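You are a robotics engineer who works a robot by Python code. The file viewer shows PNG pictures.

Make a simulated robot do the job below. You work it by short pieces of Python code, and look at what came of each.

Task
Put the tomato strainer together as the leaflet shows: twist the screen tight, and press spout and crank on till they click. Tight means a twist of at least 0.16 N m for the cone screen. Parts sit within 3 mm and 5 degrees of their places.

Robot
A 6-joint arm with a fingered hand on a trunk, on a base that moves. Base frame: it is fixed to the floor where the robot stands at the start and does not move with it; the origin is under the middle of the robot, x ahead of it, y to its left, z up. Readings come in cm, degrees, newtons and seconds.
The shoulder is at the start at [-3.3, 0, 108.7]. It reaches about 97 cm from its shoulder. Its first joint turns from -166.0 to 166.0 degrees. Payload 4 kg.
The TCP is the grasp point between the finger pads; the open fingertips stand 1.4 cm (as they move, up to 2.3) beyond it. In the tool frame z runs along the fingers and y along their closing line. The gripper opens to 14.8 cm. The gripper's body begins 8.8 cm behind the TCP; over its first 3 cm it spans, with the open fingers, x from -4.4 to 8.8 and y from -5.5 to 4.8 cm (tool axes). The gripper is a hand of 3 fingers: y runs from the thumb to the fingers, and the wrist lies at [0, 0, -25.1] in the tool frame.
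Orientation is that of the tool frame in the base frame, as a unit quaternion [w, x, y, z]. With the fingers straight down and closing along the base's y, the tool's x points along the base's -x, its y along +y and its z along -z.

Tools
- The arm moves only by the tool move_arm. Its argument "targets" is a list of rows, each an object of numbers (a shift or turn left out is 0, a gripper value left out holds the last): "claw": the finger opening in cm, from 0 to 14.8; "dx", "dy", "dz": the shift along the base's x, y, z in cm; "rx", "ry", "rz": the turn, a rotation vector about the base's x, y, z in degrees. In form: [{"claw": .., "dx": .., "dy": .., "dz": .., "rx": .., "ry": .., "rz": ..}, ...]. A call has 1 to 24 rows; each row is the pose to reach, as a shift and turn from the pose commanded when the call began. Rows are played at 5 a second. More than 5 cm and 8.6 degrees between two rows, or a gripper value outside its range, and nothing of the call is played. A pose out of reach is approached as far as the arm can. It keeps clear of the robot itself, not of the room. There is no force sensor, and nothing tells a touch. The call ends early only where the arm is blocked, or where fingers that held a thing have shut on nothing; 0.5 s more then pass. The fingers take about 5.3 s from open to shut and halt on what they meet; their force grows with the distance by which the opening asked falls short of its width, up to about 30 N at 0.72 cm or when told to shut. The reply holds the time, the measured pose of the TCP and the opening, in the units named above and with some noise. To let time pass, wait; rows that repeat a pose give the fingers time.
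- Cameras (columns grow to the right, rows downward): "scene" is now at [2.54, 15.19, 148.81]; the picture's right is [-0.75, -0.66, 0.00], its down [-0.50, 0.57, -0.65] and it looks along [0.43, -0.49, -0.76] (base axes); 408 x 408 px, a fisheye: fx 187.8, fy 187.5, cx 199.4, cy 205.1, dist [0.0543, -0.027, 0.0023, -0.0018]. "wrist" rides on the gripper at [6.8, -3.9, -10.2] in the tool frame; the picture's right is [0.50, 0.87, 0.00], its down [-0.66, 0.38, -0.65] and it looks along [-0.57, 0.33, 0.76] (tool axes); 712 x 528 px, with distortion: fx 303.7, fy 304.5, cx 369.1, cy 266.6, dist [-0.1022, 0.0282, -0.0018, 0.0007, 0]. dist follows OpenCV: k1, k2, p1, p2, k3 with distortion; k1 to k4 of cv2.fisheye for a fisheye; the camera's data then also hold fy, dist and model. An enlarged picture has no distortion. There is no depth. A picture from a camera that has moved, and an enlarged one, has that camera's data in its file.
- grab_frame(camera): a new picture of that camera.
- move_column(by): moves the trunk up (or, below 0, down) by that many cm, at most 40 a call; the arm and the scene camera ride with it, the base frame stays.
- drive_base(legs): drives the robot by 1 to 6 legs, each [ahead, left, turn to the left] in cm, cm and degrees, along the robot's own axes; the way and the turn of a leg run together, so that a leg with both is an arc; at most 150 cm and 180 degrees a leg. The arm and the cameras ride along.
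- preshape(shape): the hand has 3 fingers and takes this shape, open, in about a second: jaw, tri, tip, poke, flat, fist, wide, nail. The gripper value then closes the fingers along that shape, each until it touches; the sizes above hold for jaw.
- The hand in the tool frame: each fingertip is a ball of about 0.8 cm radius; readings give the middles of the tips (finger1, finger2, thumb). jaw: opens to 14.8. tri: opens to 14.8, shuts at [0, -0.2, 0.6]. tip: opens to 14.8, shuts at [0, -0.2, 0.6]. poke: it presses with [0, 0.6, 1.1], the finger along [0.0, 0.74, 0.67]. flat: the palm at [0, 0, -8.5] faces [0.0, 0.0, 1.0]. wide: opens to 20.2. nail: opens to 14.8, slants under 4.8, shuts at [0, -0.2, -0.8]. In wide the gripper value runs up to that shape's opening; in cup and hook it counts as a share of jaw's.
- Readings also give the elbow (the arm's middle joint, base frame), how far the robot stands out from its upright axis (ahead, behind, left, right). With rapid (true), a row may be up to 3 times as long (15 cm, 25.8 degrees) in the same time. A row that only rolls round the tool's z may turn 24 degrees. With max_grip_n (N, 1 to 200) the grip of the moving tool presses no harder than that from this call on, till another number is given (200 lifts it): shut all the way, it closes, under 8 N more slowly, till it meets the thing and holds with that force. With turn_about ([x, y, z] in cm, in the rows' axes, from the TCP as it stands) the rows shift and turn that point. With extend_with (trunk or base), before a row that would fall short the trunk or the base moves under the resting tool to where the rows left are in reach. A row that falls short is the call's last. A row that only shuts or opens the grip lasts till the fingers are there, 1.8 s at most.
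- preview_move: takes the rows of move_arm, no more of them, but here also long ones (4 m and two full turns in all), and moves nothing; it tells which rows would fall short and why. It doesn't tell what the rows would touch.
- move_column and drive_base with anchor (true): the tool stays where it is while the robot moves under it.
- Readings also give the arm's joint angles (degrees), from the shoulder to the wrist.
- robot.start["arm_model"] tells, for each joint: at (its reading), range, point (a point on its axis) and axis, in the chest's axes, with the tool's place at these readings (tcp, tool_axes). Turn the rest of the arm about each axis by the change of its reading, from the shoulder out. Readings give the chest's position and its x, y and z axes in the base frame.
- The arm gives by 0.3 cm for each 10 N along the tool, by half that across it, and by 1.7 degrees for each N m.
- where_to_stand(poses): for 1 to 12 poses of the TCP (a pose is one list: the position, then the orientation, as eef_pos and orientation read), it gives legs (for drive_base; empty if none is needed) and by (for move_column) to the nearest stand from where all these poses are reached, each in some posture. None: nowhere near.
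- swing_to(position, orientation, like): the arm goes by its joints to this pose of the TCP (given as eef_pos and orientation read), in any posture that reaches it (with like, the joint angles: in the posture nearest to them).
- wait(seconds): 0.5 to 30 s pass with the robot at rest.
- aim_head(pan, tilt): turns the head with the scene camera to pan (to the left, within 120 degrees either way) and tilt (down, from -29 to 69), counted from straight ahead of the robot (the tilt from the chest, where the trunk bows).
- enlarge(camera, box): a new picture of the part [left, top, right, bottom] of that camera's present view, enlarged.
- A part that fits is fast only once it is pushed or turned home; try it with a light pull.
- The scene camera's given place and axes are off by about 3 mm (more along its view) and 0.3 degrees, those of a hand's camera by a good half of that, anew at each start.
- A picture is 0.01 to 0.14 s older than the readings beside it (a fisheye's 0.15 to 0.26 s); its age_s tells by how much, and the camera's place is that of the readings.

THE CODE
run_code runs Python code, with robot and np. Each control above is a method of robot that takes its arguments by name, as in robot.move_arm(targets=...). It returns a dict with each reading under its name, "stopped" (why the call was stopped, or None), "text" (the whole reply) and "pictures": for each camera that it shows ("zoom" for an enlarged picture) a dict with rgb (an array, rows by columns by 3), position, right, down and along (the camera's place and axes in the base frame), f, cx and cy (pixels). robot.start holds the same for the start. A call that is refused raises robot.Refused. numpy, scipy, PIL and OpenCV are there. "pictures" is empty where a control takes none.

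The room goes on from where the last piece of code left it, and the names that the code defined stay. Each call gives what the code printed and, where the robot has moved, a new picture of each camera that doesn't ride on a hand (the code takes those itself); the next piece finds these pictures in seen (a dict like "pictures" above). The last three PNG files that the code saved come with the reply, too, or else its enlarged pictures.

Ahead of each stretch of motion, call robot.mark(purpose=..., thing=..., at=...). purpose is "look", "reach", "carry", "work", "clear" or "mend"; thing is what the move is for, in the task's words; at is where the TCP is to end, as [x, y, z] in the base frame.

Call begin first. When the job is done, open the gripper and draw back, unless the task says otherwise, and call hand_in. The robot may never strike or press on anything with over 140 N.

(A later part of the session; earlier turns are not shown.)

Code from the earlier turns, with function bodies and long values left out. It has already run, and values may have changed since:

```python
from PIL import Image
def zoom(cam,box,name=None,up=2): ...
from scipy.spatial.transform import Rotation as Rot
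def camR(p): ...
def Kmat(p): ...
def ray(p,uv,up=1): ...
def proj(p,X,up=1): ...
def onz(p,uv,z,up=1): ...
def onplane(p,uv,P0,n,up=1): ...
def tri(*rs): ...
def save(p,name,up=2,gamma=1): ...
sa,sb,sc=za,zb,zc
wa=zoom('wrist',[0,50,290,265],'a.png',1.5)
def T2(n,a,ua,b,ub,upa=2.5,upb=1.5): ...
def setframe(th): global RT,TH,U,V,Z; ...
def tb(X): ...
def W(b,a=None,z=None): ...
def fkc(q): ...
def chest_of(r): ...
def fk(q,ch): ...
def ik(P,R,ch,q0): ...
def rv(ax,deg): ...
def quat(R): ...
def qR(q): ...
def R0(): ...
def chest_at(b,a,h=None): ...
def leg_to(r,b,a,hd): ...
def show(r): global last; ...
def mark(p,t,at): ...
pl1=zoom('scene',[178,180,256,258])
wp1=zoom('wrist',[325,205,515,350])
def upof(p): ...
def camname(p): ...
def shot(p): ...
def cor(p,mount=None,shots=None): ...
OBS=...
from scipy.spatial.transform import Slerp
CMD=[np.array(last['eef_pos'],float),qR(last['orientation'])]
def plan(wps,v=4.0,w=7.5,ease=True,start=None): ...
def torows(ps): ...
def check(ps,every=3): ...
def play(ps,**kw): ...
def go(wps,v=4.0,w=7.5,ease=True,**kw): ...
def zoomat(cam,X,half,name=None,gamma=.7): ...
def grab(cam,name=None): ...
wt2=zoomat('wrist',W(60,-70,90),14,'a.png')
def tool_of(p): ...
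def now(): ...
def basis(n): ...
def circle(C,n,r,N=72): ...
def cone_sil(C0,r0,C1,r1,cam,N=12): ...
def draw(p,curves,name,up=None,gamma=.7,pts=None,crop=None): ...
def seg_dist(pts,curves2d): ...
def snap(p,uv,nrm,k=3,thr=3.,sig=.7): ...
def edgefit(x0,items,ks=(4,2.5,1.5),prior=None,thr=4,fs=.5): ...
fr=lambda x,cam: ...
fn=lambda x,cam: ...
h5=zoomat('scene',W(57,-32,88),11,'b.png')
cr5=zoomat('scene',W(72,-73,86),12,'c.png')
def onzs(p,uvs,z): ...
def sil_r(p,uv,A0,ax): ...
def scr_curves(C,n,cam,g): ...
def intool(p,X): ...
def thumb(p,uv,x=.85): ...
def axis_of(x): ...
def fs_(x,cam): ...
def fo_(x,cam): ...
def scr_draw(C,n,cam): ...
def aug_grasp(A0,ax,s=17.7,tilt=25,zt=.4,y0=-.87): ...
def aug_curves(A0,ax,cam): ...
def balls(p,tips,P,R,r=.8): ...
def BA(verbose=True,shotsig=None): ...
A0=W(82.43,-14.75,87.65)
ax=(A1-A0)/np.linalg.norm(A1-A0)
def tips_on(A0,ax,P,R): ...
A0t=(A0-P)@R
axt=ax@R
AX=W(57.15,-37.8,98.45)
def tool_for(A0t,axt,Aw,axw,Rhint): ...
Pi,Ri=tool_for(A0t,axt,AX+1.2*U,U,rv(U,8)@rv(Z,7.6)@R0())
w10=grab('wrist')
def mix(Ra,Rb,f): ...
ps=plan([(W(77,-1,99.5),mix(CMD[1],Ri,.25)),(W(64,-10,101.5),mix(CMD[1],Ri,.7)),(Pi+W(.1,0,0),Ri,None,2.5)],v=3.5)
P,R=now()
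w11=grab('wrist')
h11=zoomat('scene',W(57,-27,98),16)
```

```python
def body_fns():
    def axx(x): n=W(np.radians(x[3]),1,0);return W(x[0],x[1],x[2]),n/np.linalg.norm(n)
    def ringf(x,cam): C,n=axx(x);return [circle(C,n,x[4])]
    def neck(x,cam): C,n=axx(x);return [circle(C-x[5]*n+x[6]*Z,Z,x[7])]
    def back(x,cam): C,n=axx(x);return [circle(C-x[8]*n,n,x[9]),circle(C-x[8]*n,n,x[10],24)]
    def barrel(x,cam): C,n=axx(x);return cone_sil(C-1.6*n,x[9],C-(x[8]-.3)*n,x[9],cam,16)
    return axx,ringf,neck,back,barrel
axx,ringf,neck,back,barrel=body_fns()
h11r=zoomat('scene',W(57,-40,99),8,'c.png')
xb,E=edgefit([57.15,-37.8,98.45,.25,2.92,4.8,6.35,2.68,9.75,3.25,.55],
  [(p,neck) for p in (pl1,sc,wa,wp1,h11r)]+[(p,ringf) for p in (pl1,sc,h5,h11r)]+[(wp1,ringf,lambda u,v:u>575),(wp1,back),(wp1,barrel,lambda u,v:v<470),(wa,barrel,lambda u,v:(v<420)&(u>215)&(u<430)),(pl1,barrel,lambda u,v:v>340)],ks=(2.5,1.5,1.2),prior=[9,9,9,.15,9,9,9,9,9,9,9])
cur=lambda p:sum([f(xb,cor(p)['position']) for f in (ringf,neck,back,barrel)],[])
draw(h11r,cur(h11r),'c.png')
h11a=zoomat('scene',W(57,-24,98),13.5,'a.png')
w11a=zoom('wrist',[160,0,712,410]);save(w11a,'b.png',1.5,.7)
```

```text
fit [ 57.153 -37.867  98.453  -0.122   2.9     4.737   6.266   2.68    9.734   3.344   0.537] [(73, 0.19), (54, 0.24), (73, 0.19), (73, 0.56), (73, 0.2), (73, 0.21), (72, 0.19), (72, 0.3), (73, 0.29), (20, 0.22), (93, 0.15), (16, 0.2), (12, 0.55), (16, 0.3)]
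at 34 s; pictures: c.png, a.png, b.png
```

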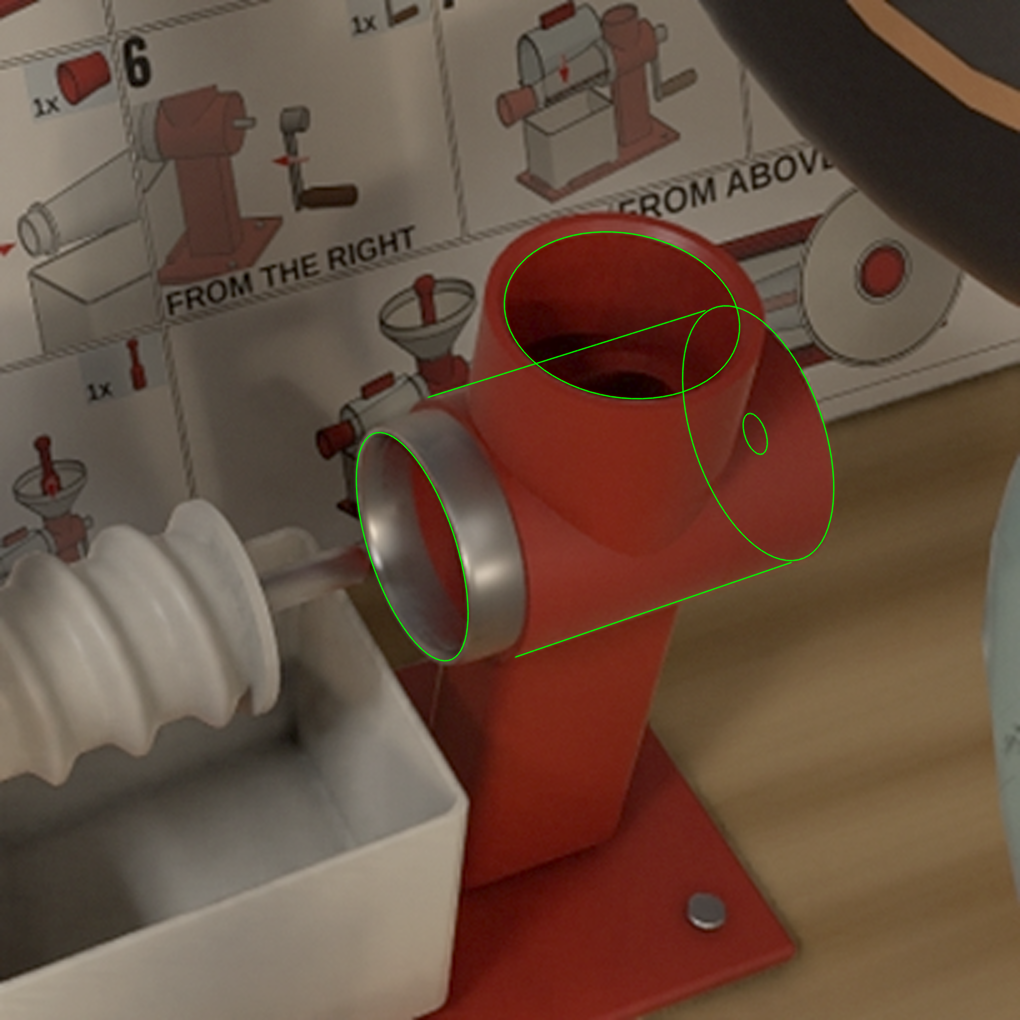

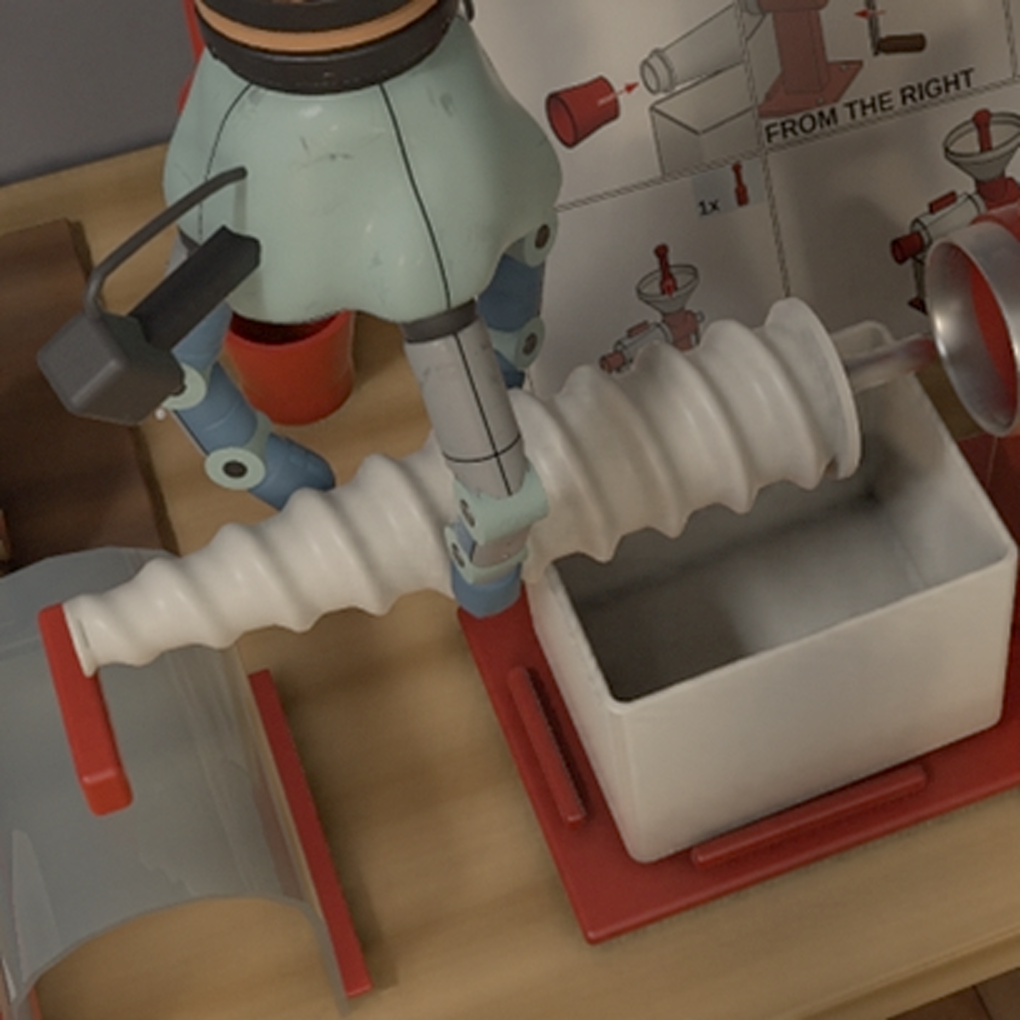

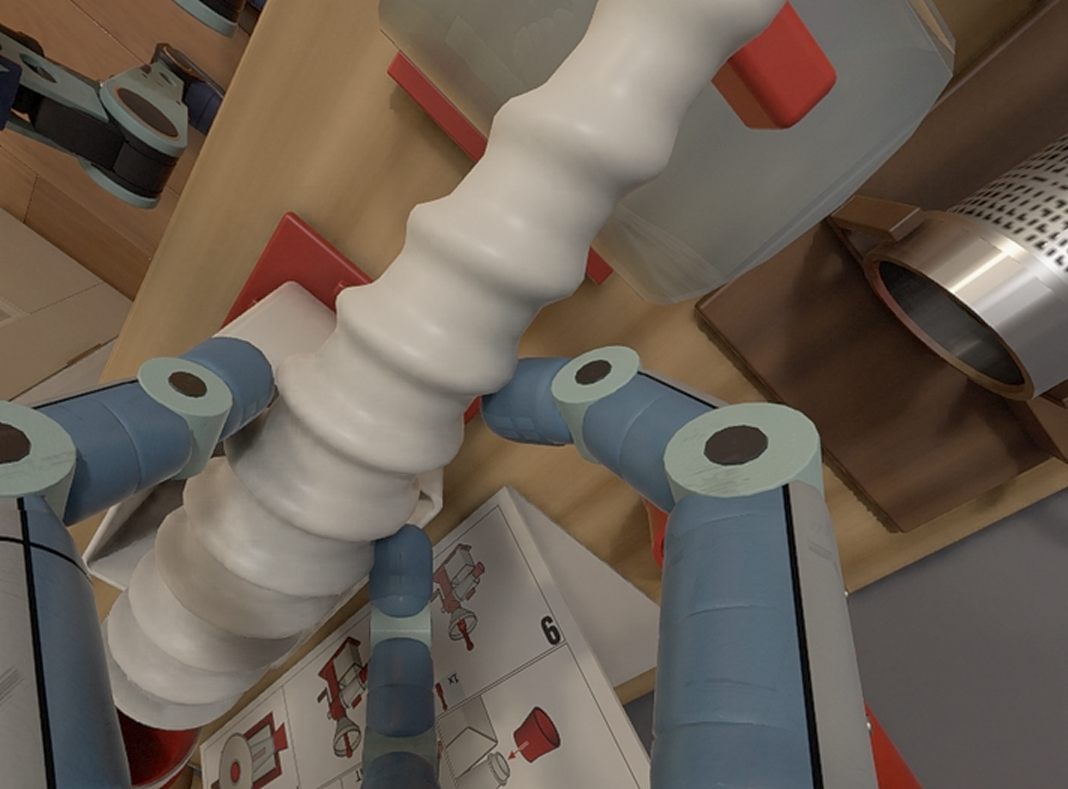

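```python
AX=W(57.16,-37.87,98.45);UA=W(np.radians(.25),1,0);UA/=np.linalg.norm(UA)
def a_sil(x,cam):
    A,n=axis_of(x);P=lambda s:A+s*n
    return cone_sil(P(3.3),x[5],P(12.4),x[5],cam,3)+cone_sil(P(12.4),x[5],P(25.2),x[6],cam,3)
def a_end(x,cam): A,n=axis_of(x);return [circle(A+3.6*n,n,x[5])]
def a_tip(x,cam): A,n=axis_of(x);return [circle(A+24.9*n,n,.97)]
def a_sh(x,cam): A,n=axis_of(x);return cone_sil(A,.45,A+3.6*n,.45,cam,3)
x0=np.r_[tb(P+R@A0t),0,0,2.63,.93]
its=[(h11a,a_sil,[(77,596),(153,560),(228,524),(301,489),(374,453),(516,390),(585,365),(724,319),(787,298),(90,677),(140,667),(221,649),(301,632),(380,615),(607,561),(676,537),(743,513),(810,489),(848,476)]),
(h11a,a_end,[(828,335),(848,385),(860,440)]),(h11a,a_tip,[(63,610),(72,645)]),(h11r,a_sh,[(285,570),(350,549),(290,605),(352,582)]),
(w11a,a_sil,[(511,97),(414,206),(341,289),(279,363),(186,483),(160,525),(109,615),(762,30),(663,168),(580,287),(510,381),(456,454),(408,519),(360,578)]),(w11a,a_end,[(125,712),(165,730),(205,723)])]
xa,E=edgefit(x0,its,ks=(4,2),prior=[9,9,9,99,99,.02,.02],fs=1)
w11b=zoom('wrist',[180,340,310,436])
A,n=axis_of(xa)
for p,nm in ((h11a,'a.png'),(w11a,'b.png'),(w11b,'c.png')): draw(p,aug_curves(A,n,cor(p)['position'])+[circle(AX,UA,2.92)],nm)
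print((A-P)@R,n@R)
```

```text
fit [ 57.491 -36.801  98.091  -0.902  -0.184   2.663   0.984] [(19, 0.34), (3, 0.06), (2, 5.58), (4, 1.07), (14, 0.54), (3, 0.78)]
[-14.698  -3.005   0.56 ] [0.993 0.118 0.005]
at 34 s; pictures: a.png, b.png, c.png
```

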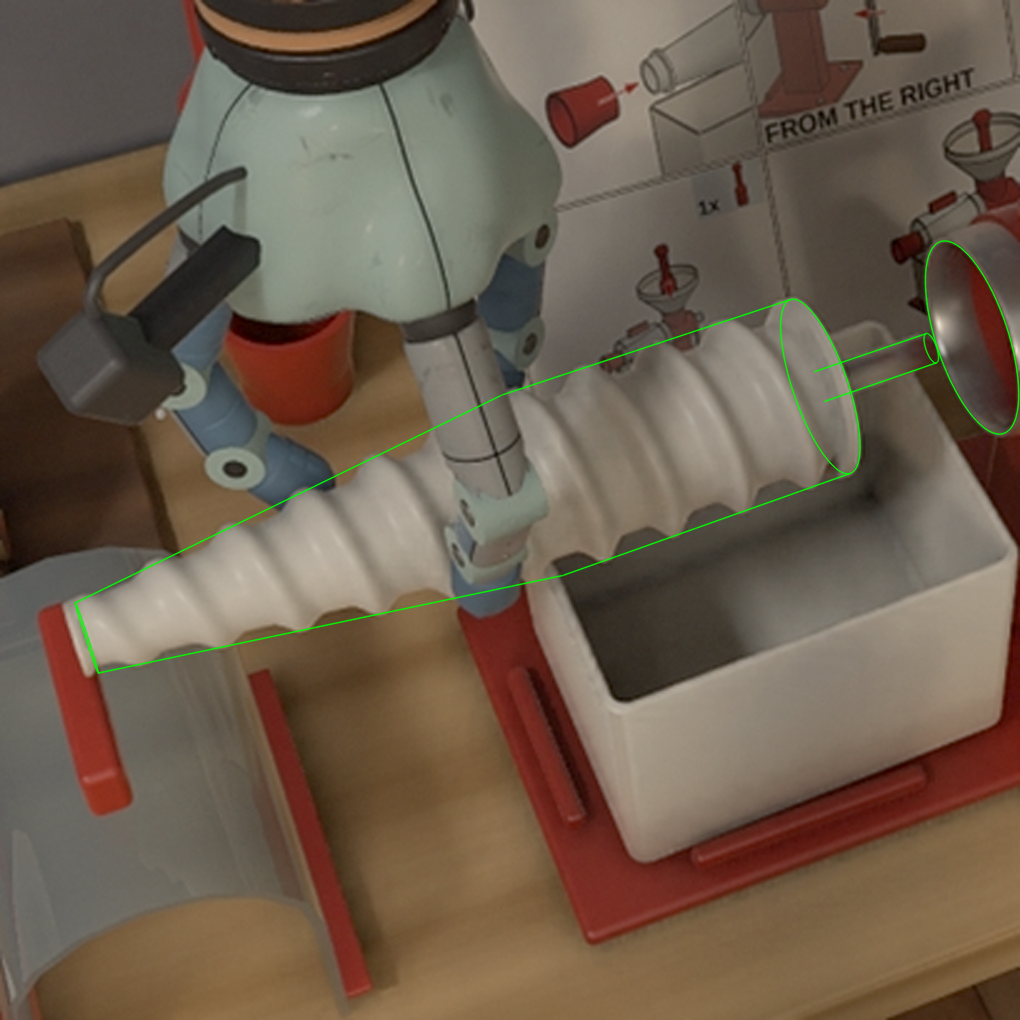

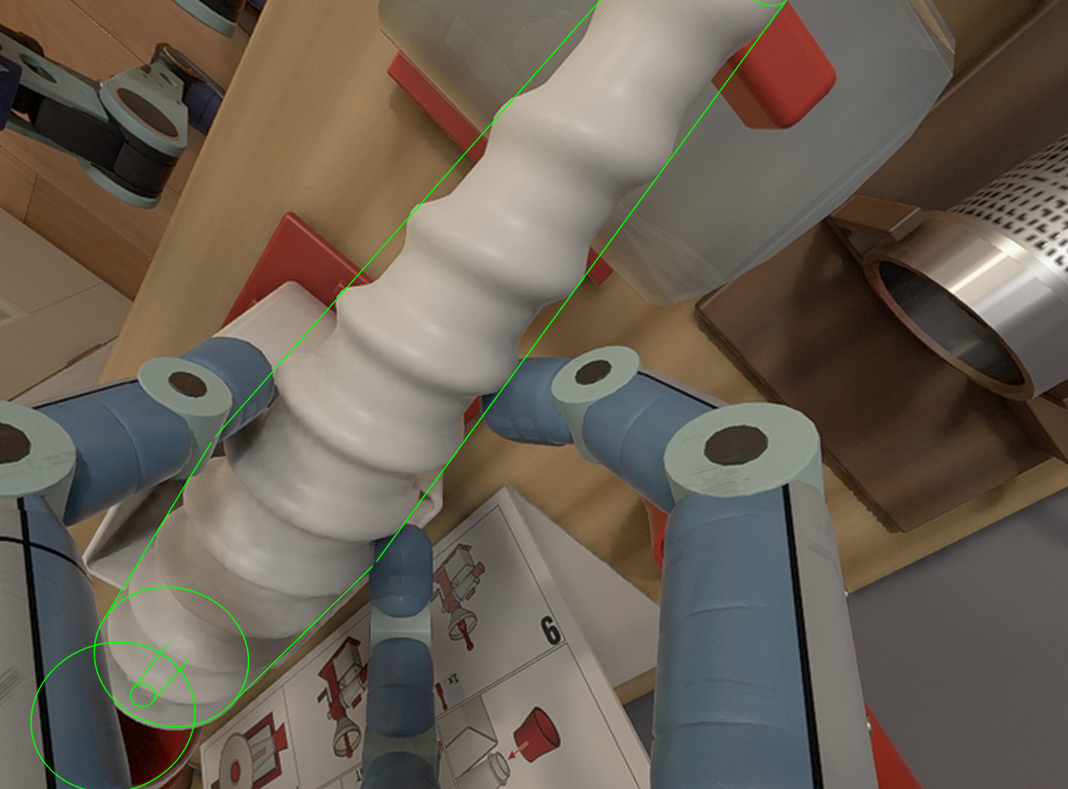

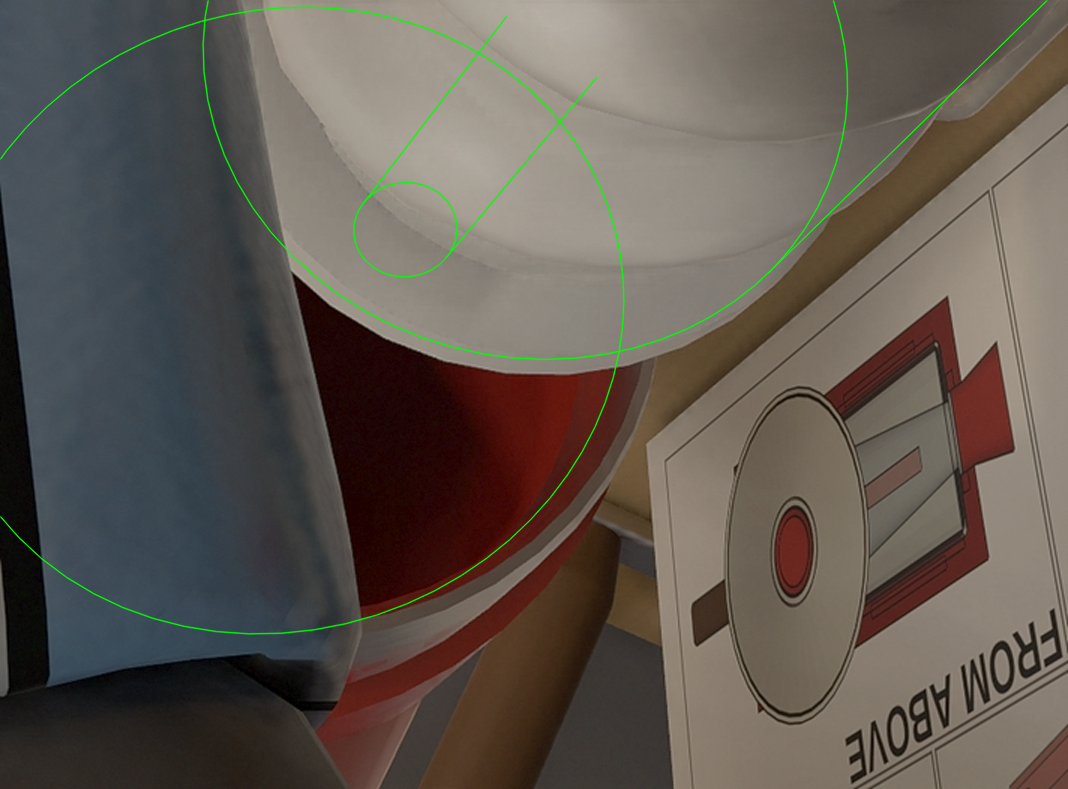

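```python
OBS['leafdot'].append((w11b,(794,550)));OBS['leafR'].append((w11b,(666,461)));OBS['leafL'].append((w11a,(498,505)));OBS['nl'].append((w11a,(289,215)))
OBS['leafdot'].append((h11r,(882,271)));OBS['screw'].append((h11r,(706,909)))
OBS['leafR2']=[(w11b,(991,189)),(wt2,(896,571)),(cr5,(394,469))]
PT=BA(False,[.1,.1,.1,.1,.1,.1])
PT=BA()
def r_in(x,cam): return [circle(W(x[:3]),UA,x[3])]
def r_out(x,cam): return [circle(W(x[:3]),UA,x[4])]
def r_back(x,cam): return [circle(W(x[:3])-x[5]*UA,UA,x[4])]
im=draw(h11r,[],None,up=7.5,crop=[900,1150,1800,2050]);Image.fromarray(im).save('a.png')
```

```text
cost 576.1131452964866 {'scene': array([ 0.24 , -0.245,  0.085,  0.211, -0.061, -0.144]), 'wrist': array([ 0.133,  0.083,  0.077, -0.2  ,  0.001,  0.147])} [0.18  0.183 0.154 0.127 0.117 0.108 0.029 0.063 0.079 0.091 0.075 0.087]
scene [ -2.  15. 149.] [-0.009 -0.004  0.011] [-0.035 -0.004  0.006]
scene [ 22. -14. 149.] [ 0.003 -0.041  0.012] [-0.053 -0.042 -0.038]
scene [ 22. -14. 149.] [ 0.005  0.022 -0.024] [0.115 0.057 0.065]
scene [ 22. -14. 149.] [ 0.015 -0.021  0.02 ] [-0.036 -0.03  -0.002]
wrist [ 26. -66. 133.] [-0.021 -0.029 -0.039] [-0.005  0.05  -0.043]
wrist [ 20. -29. 133.] [ 0.075  0.062 -0.02 ] [ 0.063 -0.035  0.013]
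wrist [ 46. -57. 124.] [ 0.045  0.04  -0.012] [ 0.025  0.035 -0.044]
wrist [ 65. -65. 110.] [ 0.005 -0.124  0.051] [-0.056 -0.009 -0.013]
wrist [ 55. -16. 109.] [-0.058  0.051  0.007] [-0.053 -0.072  0.013]
wrist [ 64. -26. 103.] [-0.022  0.054 -0.038] [ 0.026  0.01  -0.   ]
wrist [ 71.   9. 102.] [-0.032 -0.016  0.032] [-0.029  0.016  0.019]
cost 594.9523005215418 {'scene': array([ 0.445, -0.363,  0.142,  0.223, -0.143, -0.178]), 'wrist': array([ 0.141,  0.104,  0.073, -0.228,  0.003,  0.051])} [0.135 0.129 0.09  0.08  0.081 0.053 0.028 0.06  0.058 0.053 0.042 0.041]
screw [ 52.67 -46.58  83.33] [0.04 0.04 0.09] [0.6 0.5 0.5 0.3 0.3 0.3]
nl [ 51.04 -23.3   82.85] [0.06 0.06 0.12] [0.5 1.1 0.5 1.3 1.1]
fl [ 63.78 -23.35  82.85] [0.09 0.07 0.14] [0.8 0.7 0.3 1.3]
nr [ 50.85 -48.39  82.85] [0.04 0.05 0.1 ] [0.6 0.7 0.7 0.6 0.4]
spout [ 76.   -21.08  87.41] [0.12 0.07 0.14] [0.9 1.6 0.2 0.5]
neck [ 57.14 -42.63 104.78] [0.07 0.06 0.1 ] [0.1 2.1 0.9 0.6]
shaft [ 82.44 -14.78  87.56] [0.07 0.07 0.1 ] [1.7 0.7 0.7 2.2 0.7]
atip [82.53 10.22 87.87] [0.12 0.05 0.15] [1.1 1.6 0.6 0.7 0.4]
leafL [ 68.78 -28.32  83.4 ] [0.06 0.08 0.12] [1.3 0.7 0.1 0.6 0.6]
leafdot [ 70.05 -62.94  86.65] [0.05 0.07 0.1 ] [0.8 1.8 2.2 0.1 1.2 0.5]
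ghn [ 54.77 -11.12  94.89] [0.08 0.06 0.11] [0.2 2.3 1.  0.3]
ghf [ 60.51 -11.27  94.95] [0.09 0.06 0.12] [0.4 0.6 0.5 0.3]
tubnl [ 53.55 -63.34  92.2 ] [0.09 0.08 0.17] [1.  0.3 1.  1.2]
tubfl [ 62.97 -63.41  92.32] [0.16 0.15 0.26] [0.3 0.5 0.7 0.9]
tubfr [ 62.99 -75.88  92.14] [0.1  0.15 0.22] [0.4 0.9 1.3 1.4]
tubnr [ 53.46 -75.87  92.16] [0.1  0.12 0.19] [0.3 1.1 1.3 1.6]
ptop [ 84.18 -21.98  99.61] [0.13 0.08 0.12] [0.3 0.2 0. ]
hub [ 77.73 -74.48  85.34] [0.28 0.22 0.37] [0.4 0.4]
leafR [ 68.15 -68.63  83.28] [0.06 0.11 0.12] [1.3 0.5 1.4]
leafM [ 68.56 -38.25  83.52] [0.05 0.08 0.12] [0.7 1.3 0.7 0.4 0.7]
tray [86.85 11.07 83.41] [0.31 0.09 0.36] [0.1 0.2]
tcorner [90.38 14.47 82.37] [0.31 0.05 0.31] [0.6 0.4 1.1]
leafR2 [ 78.84 -77.51  75.17] [0.11 0.6  0.84] [106.   67.5  55.2]
at 34 s; pictures: a.png
```

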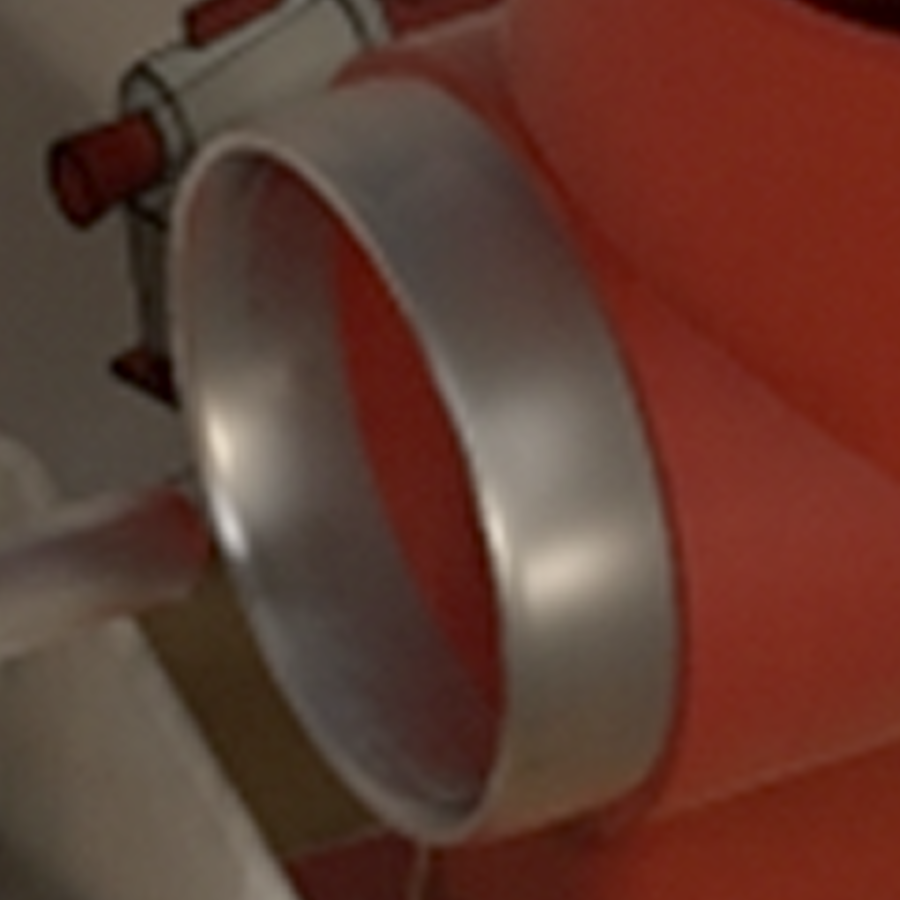

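```python
OBS['leafR2']=OBS['leafR2'][1:];PT=BA(False)
cv=lambda L:[((u+900+.5)/3-.5,(v+1150+.5)/3-.5) for u,v in L]
rs=[(h11r,r_in,cv([(190,215),(215,165),(245,150),(300,178),(360,255),(430,390),(475,520),(499,650),(492,770),(470,812),(445,822),(400,805)])),
(h11r,r_out,cv([(168,260),(180,185),(235,129),(185,420),(215,550),(275,685),(345,790),(435,845)])),(h11r,r_back,cv([(440,92),(520,170),(600,320),(655,480),(680,630),(665,765)])),
(w11b,r_in,[(642,365),(600,470),(540,537),(450,594),(370,620)]),(w11b,r_out,[(654,368),(545,549),(455,604),(370,631)])]
xr,E=edgefit([57.2,-37.87,98.4,2.78,3.02,1.4],rs,ks=(4,2),fs=1)
xa,E=edgefit(x0,[i for k,i in enumerate(its) if k!=2],ks=(4,2),prior=[9,9,9,99,99,.04,.04],fs=1)
cu=r_in(xr,0)+r_out(xr,0)+r_back(xr,0)
draw(w11b,cu+a_end(xa,0),'a.png');draw(h11r,cu+a_end(xa,0),'b.png');draw(wp1,cu,'c.png');
```

```text
cost 40.84501550697571 {'scene': array([ 0.392, -0.318,  0.135,  0.251, -0.092, -0.194]), 'wrist': array([ 0.132,  0.138,  0.089, -0.169,  0.007,  0.082])} [0.133 0.129 0.09  0.08  0.08  0.052 0.027 0.064 0.06  0.053 0.042 0.04 ]
fit [ 57.397 -37.983  98.175   2.94    3.037   1.469] [(12, 0.99), (8, 0.62), (6, 0.4), (5, 0.28), (4, 0.28)]
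fit [ 57.498 -36.813  98.034  -0.953  -0.074   2.658   0.976] [(19, 0.36), (3, 0.11), (4, 0.97), (14, 0.66), (3, 0.39)]
at 34 s; pictures: a.png, b.png, c.png
```

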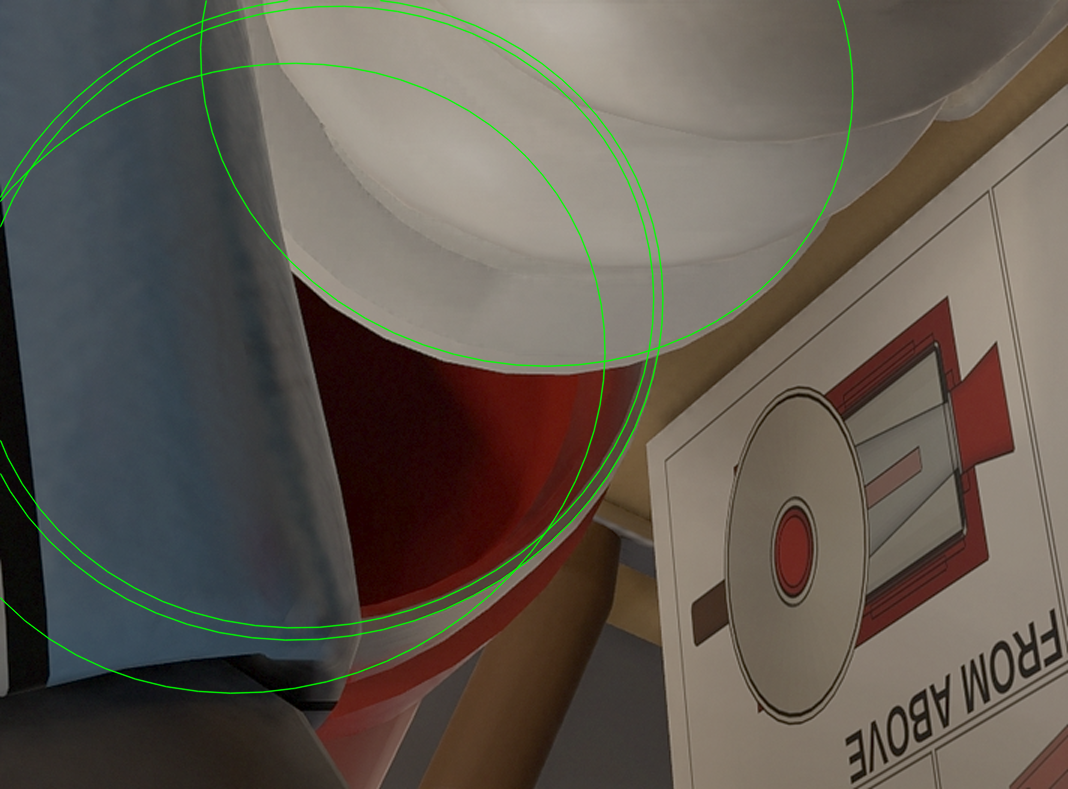

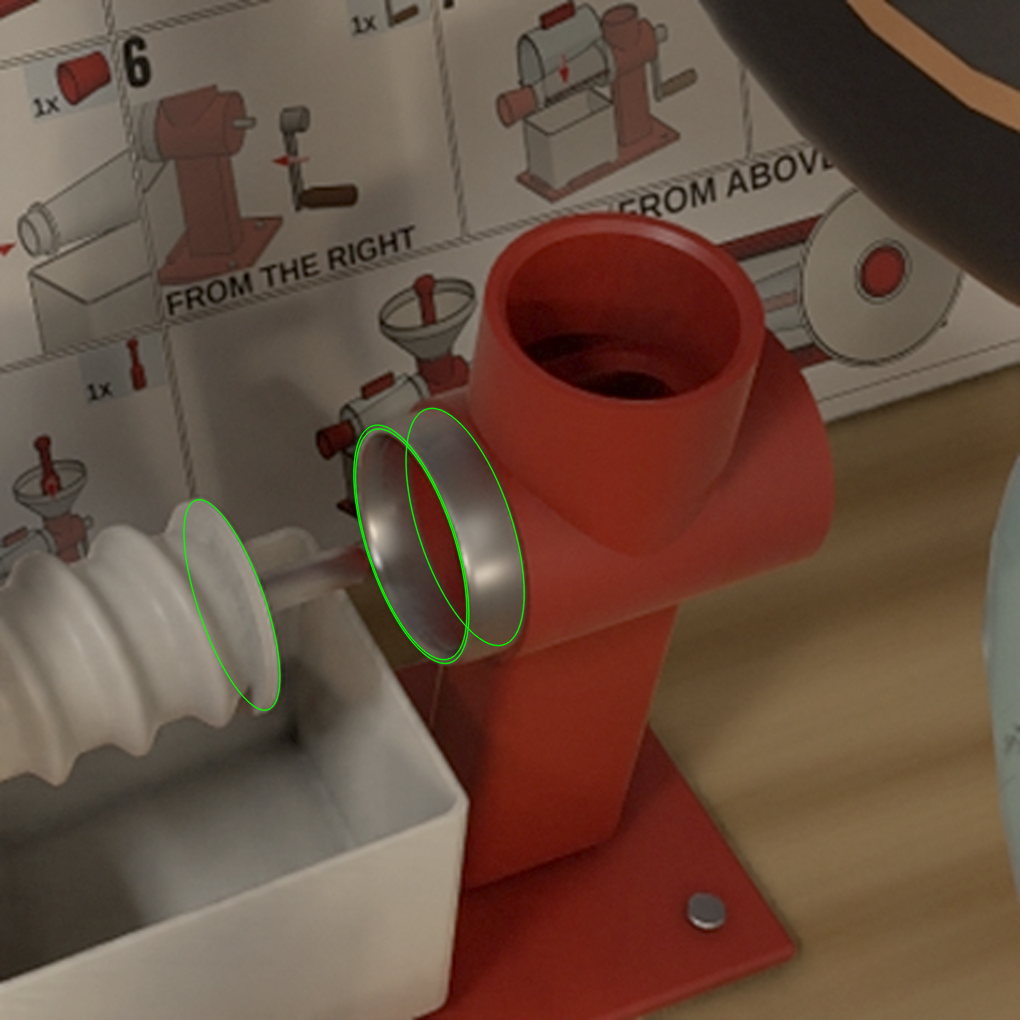

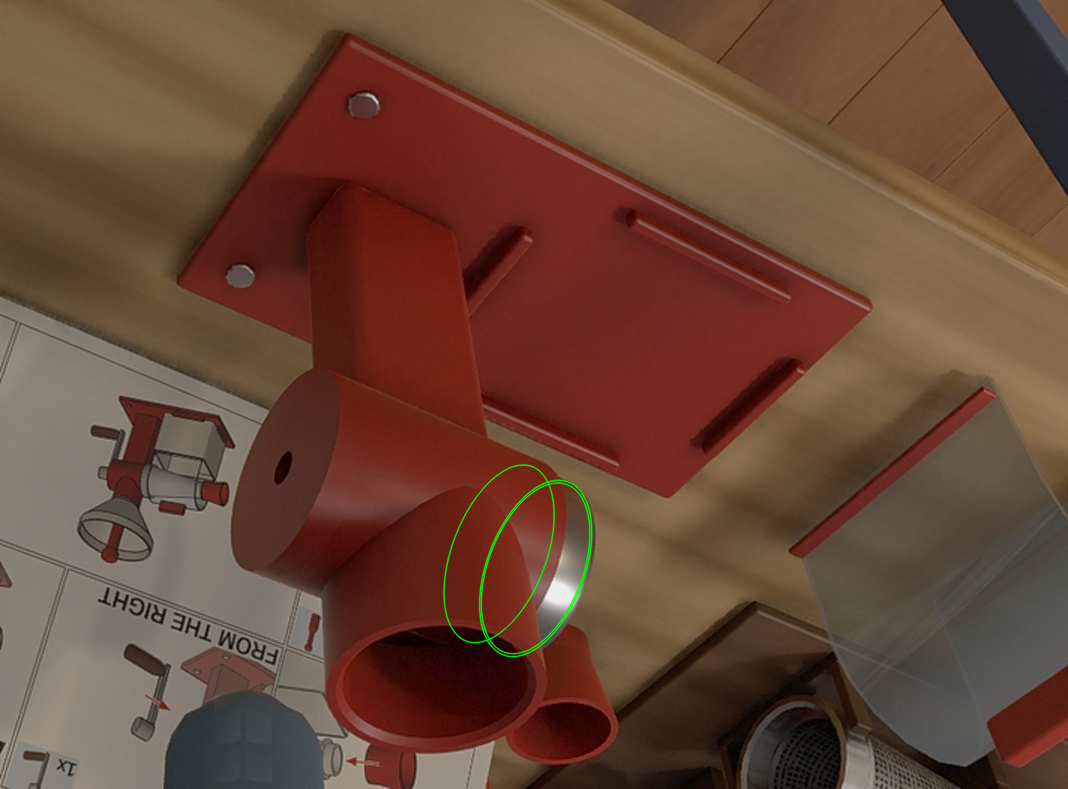

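```python
AX=W(57.32,-37.93,98.27)
def align(v,w):
    c=np.cross(v,w);s=np.linalg.norm(c);return np.eye(3) if s<1e-9 else Rot.from_rotvec(c/s*np.arctan2(s,v@w)).as_matrix()
def delta(A,n,Ad,nd):
    D=align(n,nd);return Ad+D@(CMD[0]-A),D@CMD[1]
A,n=axis_of(xa);P,R=now();A0t=(A-P)@R;axt=n@R
Pm,Rm=delta(A,n,AX,UA)   # shaft tip at the mouth plane
mark('work','auger (spiral)',Pm-12.4*UA)
go([(Pm-1.5*UA,Rm,None,1.5),(Pm-5.5*UA,Rm,None,.9)]);P,R=now()
h12=zoomat('scene',W(57,-32,98),14);draw(h12,aug_curves(P+R@A0t,R@axt,cor(h12)['position']),'a.png');w12=grab('wrist','b.png')
```

```text
cam-tcp [ 58.59 -21.84  98.5 ] err [ 0.19 -0.07 -0.04] [0.16 0.1  0.16]
t 36.1 stopped None tcp(b,a,z) [ 58.6  -28.25  98.62] rot [0.7 8.  6.6] w 5.73 q [-4.9, 14.7, 0.0, 103.2, 0.0, 60.8, -2.3]
  tips [[2.75, 1.43, 0.59], [-2.61, 1.64, 0.59], [-0.07, -4.06, 0.57]] base [5.7, -35.88, -19.0] chest [0.05, -33.51, 109.11]
  err [ 0.09  0.15 -0.17] [0.16 0.02 0.37]
  cam-tcp [ 58.45 -28.37  98.74] err [-0.06  0.04 -0.06] [0.15 0.01 0.35]
at 36 s; pictures: scene, a.png, b.png
```

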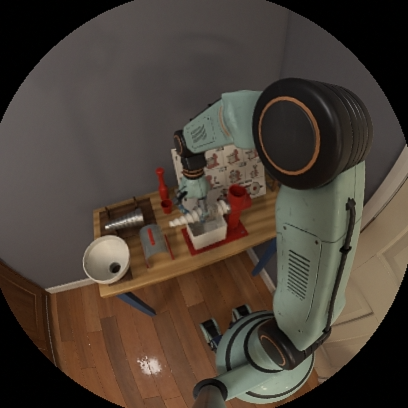

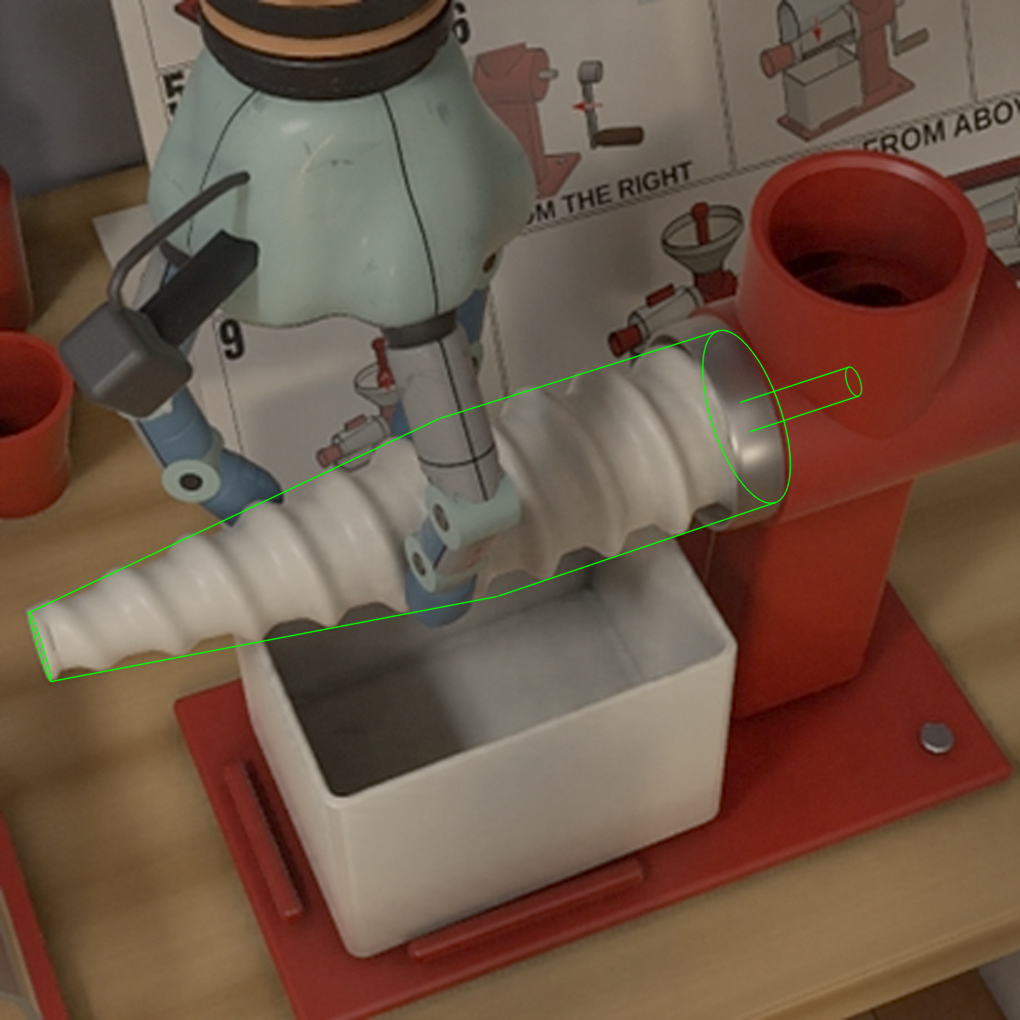

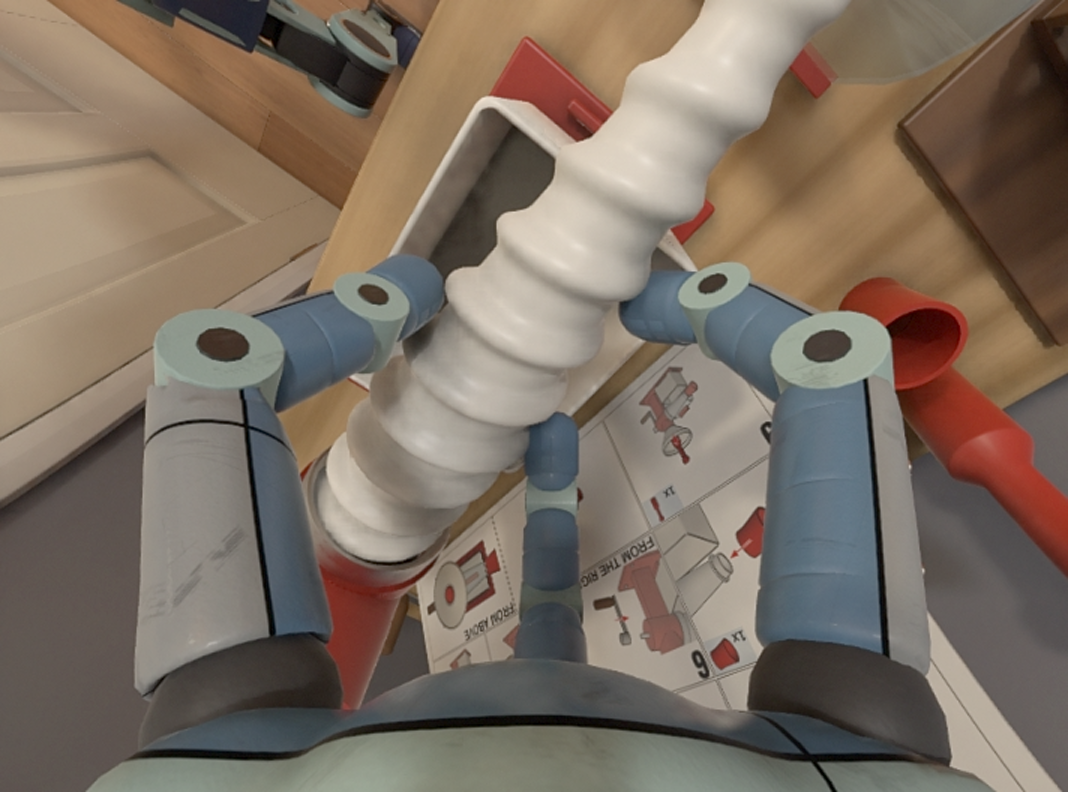

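```python
w12b=zoom('wrist',[180,290,330,401]);draw(w12b,r_in(xr,0)+r_out(xr,0),'c.png')
Pm=Pm+W(.14,0,.02);Rm=rv(Z,-.15)@Rm
go([(Pm-8*UA,Rm,None,1.2),(Pm-11.1*UA,Rm,None,.6)]);P,R=now();print('shaft tip',tb(P+R@A0t))
h13=zoomat('scene',W(57,-39,98),14);draw(h13,aug_curves(P+R@A0t,R@axt,cor(h13)['position']),'a.png');w13=grab('wrist','b.png')
```

```text
t 38.2 stopped None tcp(b,a,z) [ 58.63 -33.76  98.73] rot [0.5 8.1 6.1] w 5.72 q [2.0, 14.8, 0.0, 102.9, 0.0, 61.2, -8.6]
  tips [[2.75, 1.43, 0.59], [-2.61, 1.64, 0.59], [-0.07, -4.06, 0.57]] base [5.7, -35.88, -19.0] chest [0.06, -33.5, 109.12]
  err [ 0.    0.25 -0.08] [-0.07  0.15  0.03]
  cam-tcp [ 58.79 -33.96  98.9 ] err [0.15 0.05 0.09] [-0.2   0.09 -0.03]
shaft tip [ 57.293 -48.905  98.512]
at 38 s; pictures: scene, c.png, a.png, b.png
```

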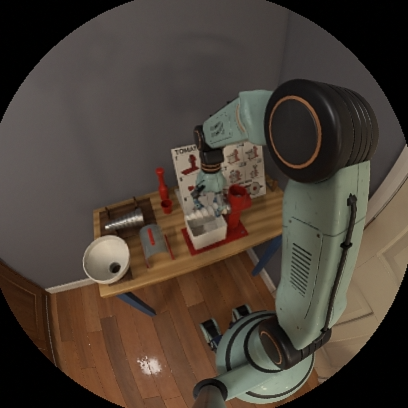

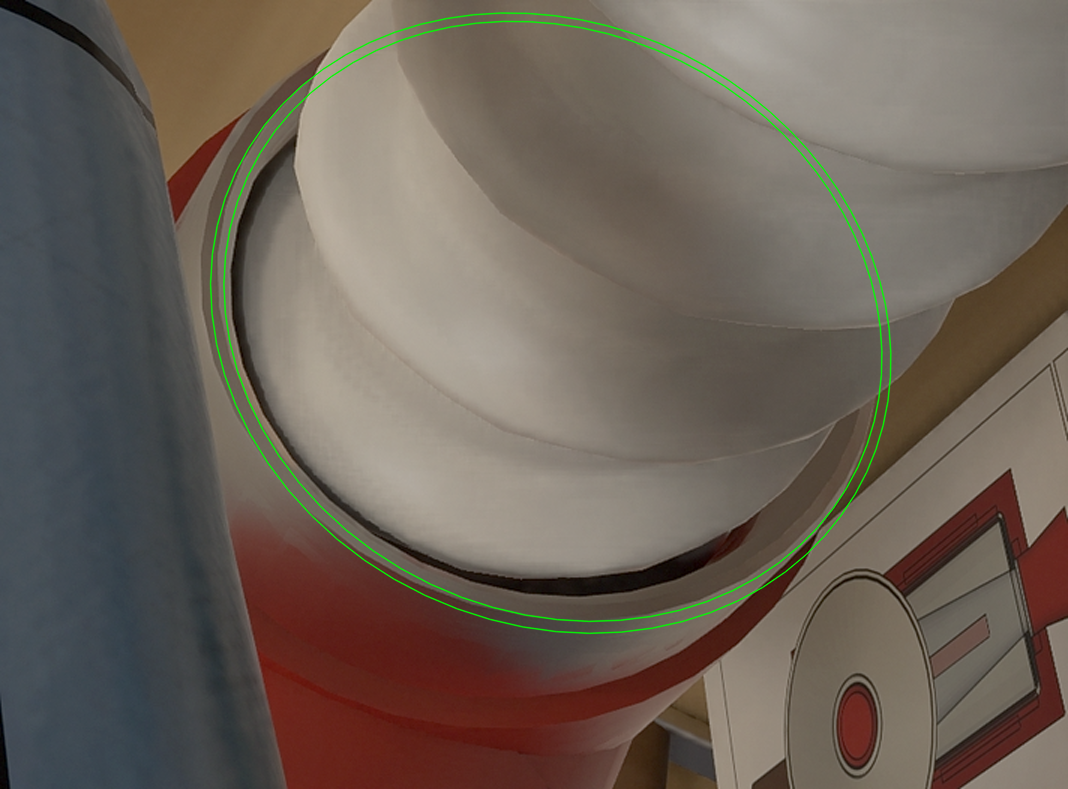

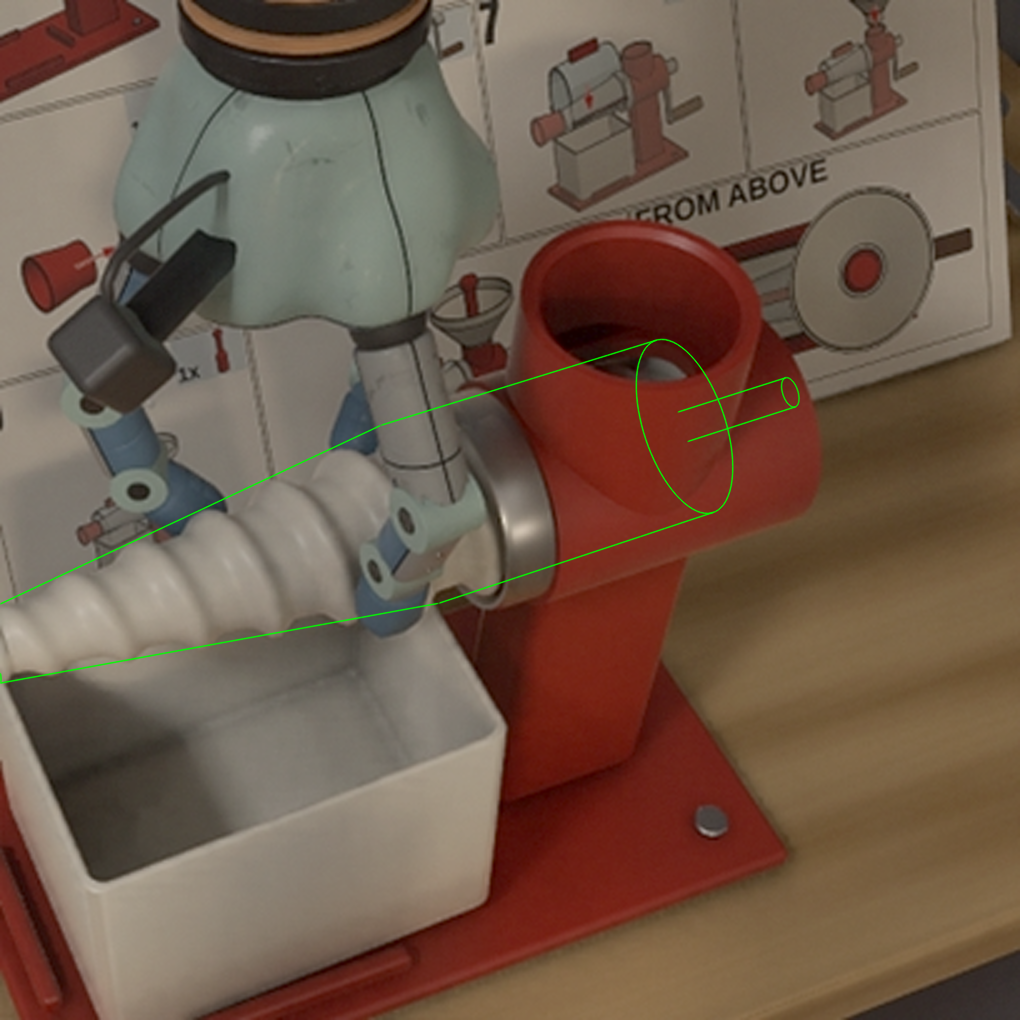

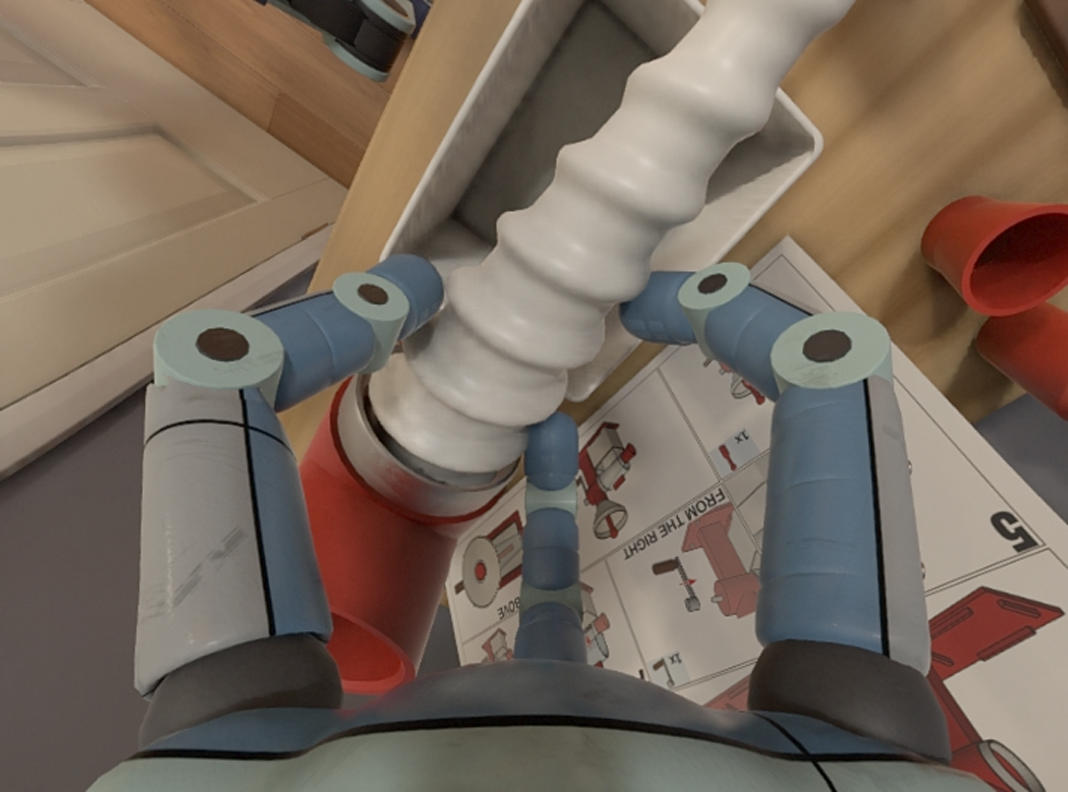

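```python
play([(CMD[0],CMD[1],3.5)],max_grip_n=26);P,R=now();tips_on(P+R@A0t,R@axt,P,R);print([tb(P+R@np.array(t)) for t in last['fingertips']])
```

```text
t 38.9 stopped None tcp(b,a,z) [ 58.62 -33.76  98.68] rot [0.5 8.1 6.1] w 5.74 q [2.0, 14.9, 0.0, 102.9, 0.0, 61.1, -8.6]
  tips [[2.51, 1.55, 0.37], [-2.62, 1.67, 0.37], [0.0, -4.0, 0.56]] base [5.7, -35.88, -19.0] chest [0.05, -33.5, 109.11]
  err [-0.01  0.24 -0.13] [-0.07  0.15  0.03]
  cam-tcp [ 58.87 -33.97  98.74] err [ 0.24  0.04 -0.07] [-0.1   0.08 -0.05]
s 17.63 rad 1.73 crest 1.94 [-0.29  2.49 -0.31]
s 12.55 rad 2.44 crest 2.61 [-0.37  3.2  -0.29]
s 14.49 rad 1.92 crest 2.35 [ 0.32 -2.69 -0.11]
[array([ 60.079, -31.309,  98.198]), array([ 60.732, -36.398,  98.103]), array([ 54.85 , -34.389,  98.747])]
at 39 s; pictures: scene
```

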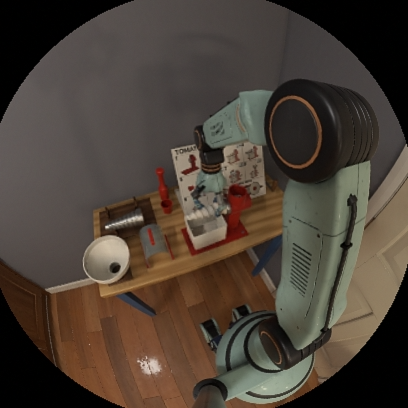

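```python
Pc=CMD[0]+W(-.12,0,-.1)
ps=[(CMD[0],Rm,7.3),(Pc+1.3*UA,Rm,7.3),(Pc+2.5*UA,Rm,7.3),(Pc+2.5*UA,Rm,4.8)]
play(ps,max_grip_n=9);P,R=now();w14=grab('wrist')
go([(Pc+1.3*UA,Rm,None,.6),(Pc+.8*UA,Rm,None,.25)]);P,R=now()
h15=zoomat('scene',W(57,-36,98),14,'a.png');w15=grab('wrist','b.png');save(w14,'c.png',1.5,.7)
```

```text
t 41.6 stopped None tcp(b,a,z) [ 58.56 -31.5   98.66] rot [0.5 8.1 6. ] w 5.0 q [-1.0, 14.7, 0.0, 103.2, 0.0, 61.0, -5.5]
  tips [[2.11, 1.48, 0.41], [-2.17, 1.63, 0.37], [-0.02, -3.52, 0.67]] base [5.7, -35.88, -19.0] chest [0.02, -33.49, 109.11]
  err [ 0.04  0.01 -0.05] [-0.08  0.15 -0.13]
  cam-tcp [ 58.56 -31.52  98.86] err [ 0.04 -0.01  0.14] [-0.11  0.17 -0.03]
t 43.3 stopped None tcp(b,a,z) [ 58.56 -32.66  98.56] rot [0.6 8.1 5.6] w 4.89 q [0.9, 14.7, 0.0, 103.2, 0.3, 61.0, -7.2]
  tips [[2.21, 1.62, 0.48], [-2.06, 1.66, 0.41], [-0.02, -3.52, 0.67]] base [5.7, -35.88, -19.0] chest [0.01, -33.45, 109.16]
  err [ 0.04  0.55 -0.15] [-0.01  0.08 -0.46]
  cam-tcp [ 58.63 -32.88  98.77] err [0.11 0.33 0.06] [-0.04  0.15 -0.49]
at 43 s; pictures: scene, a.png, b.png, c.png
```

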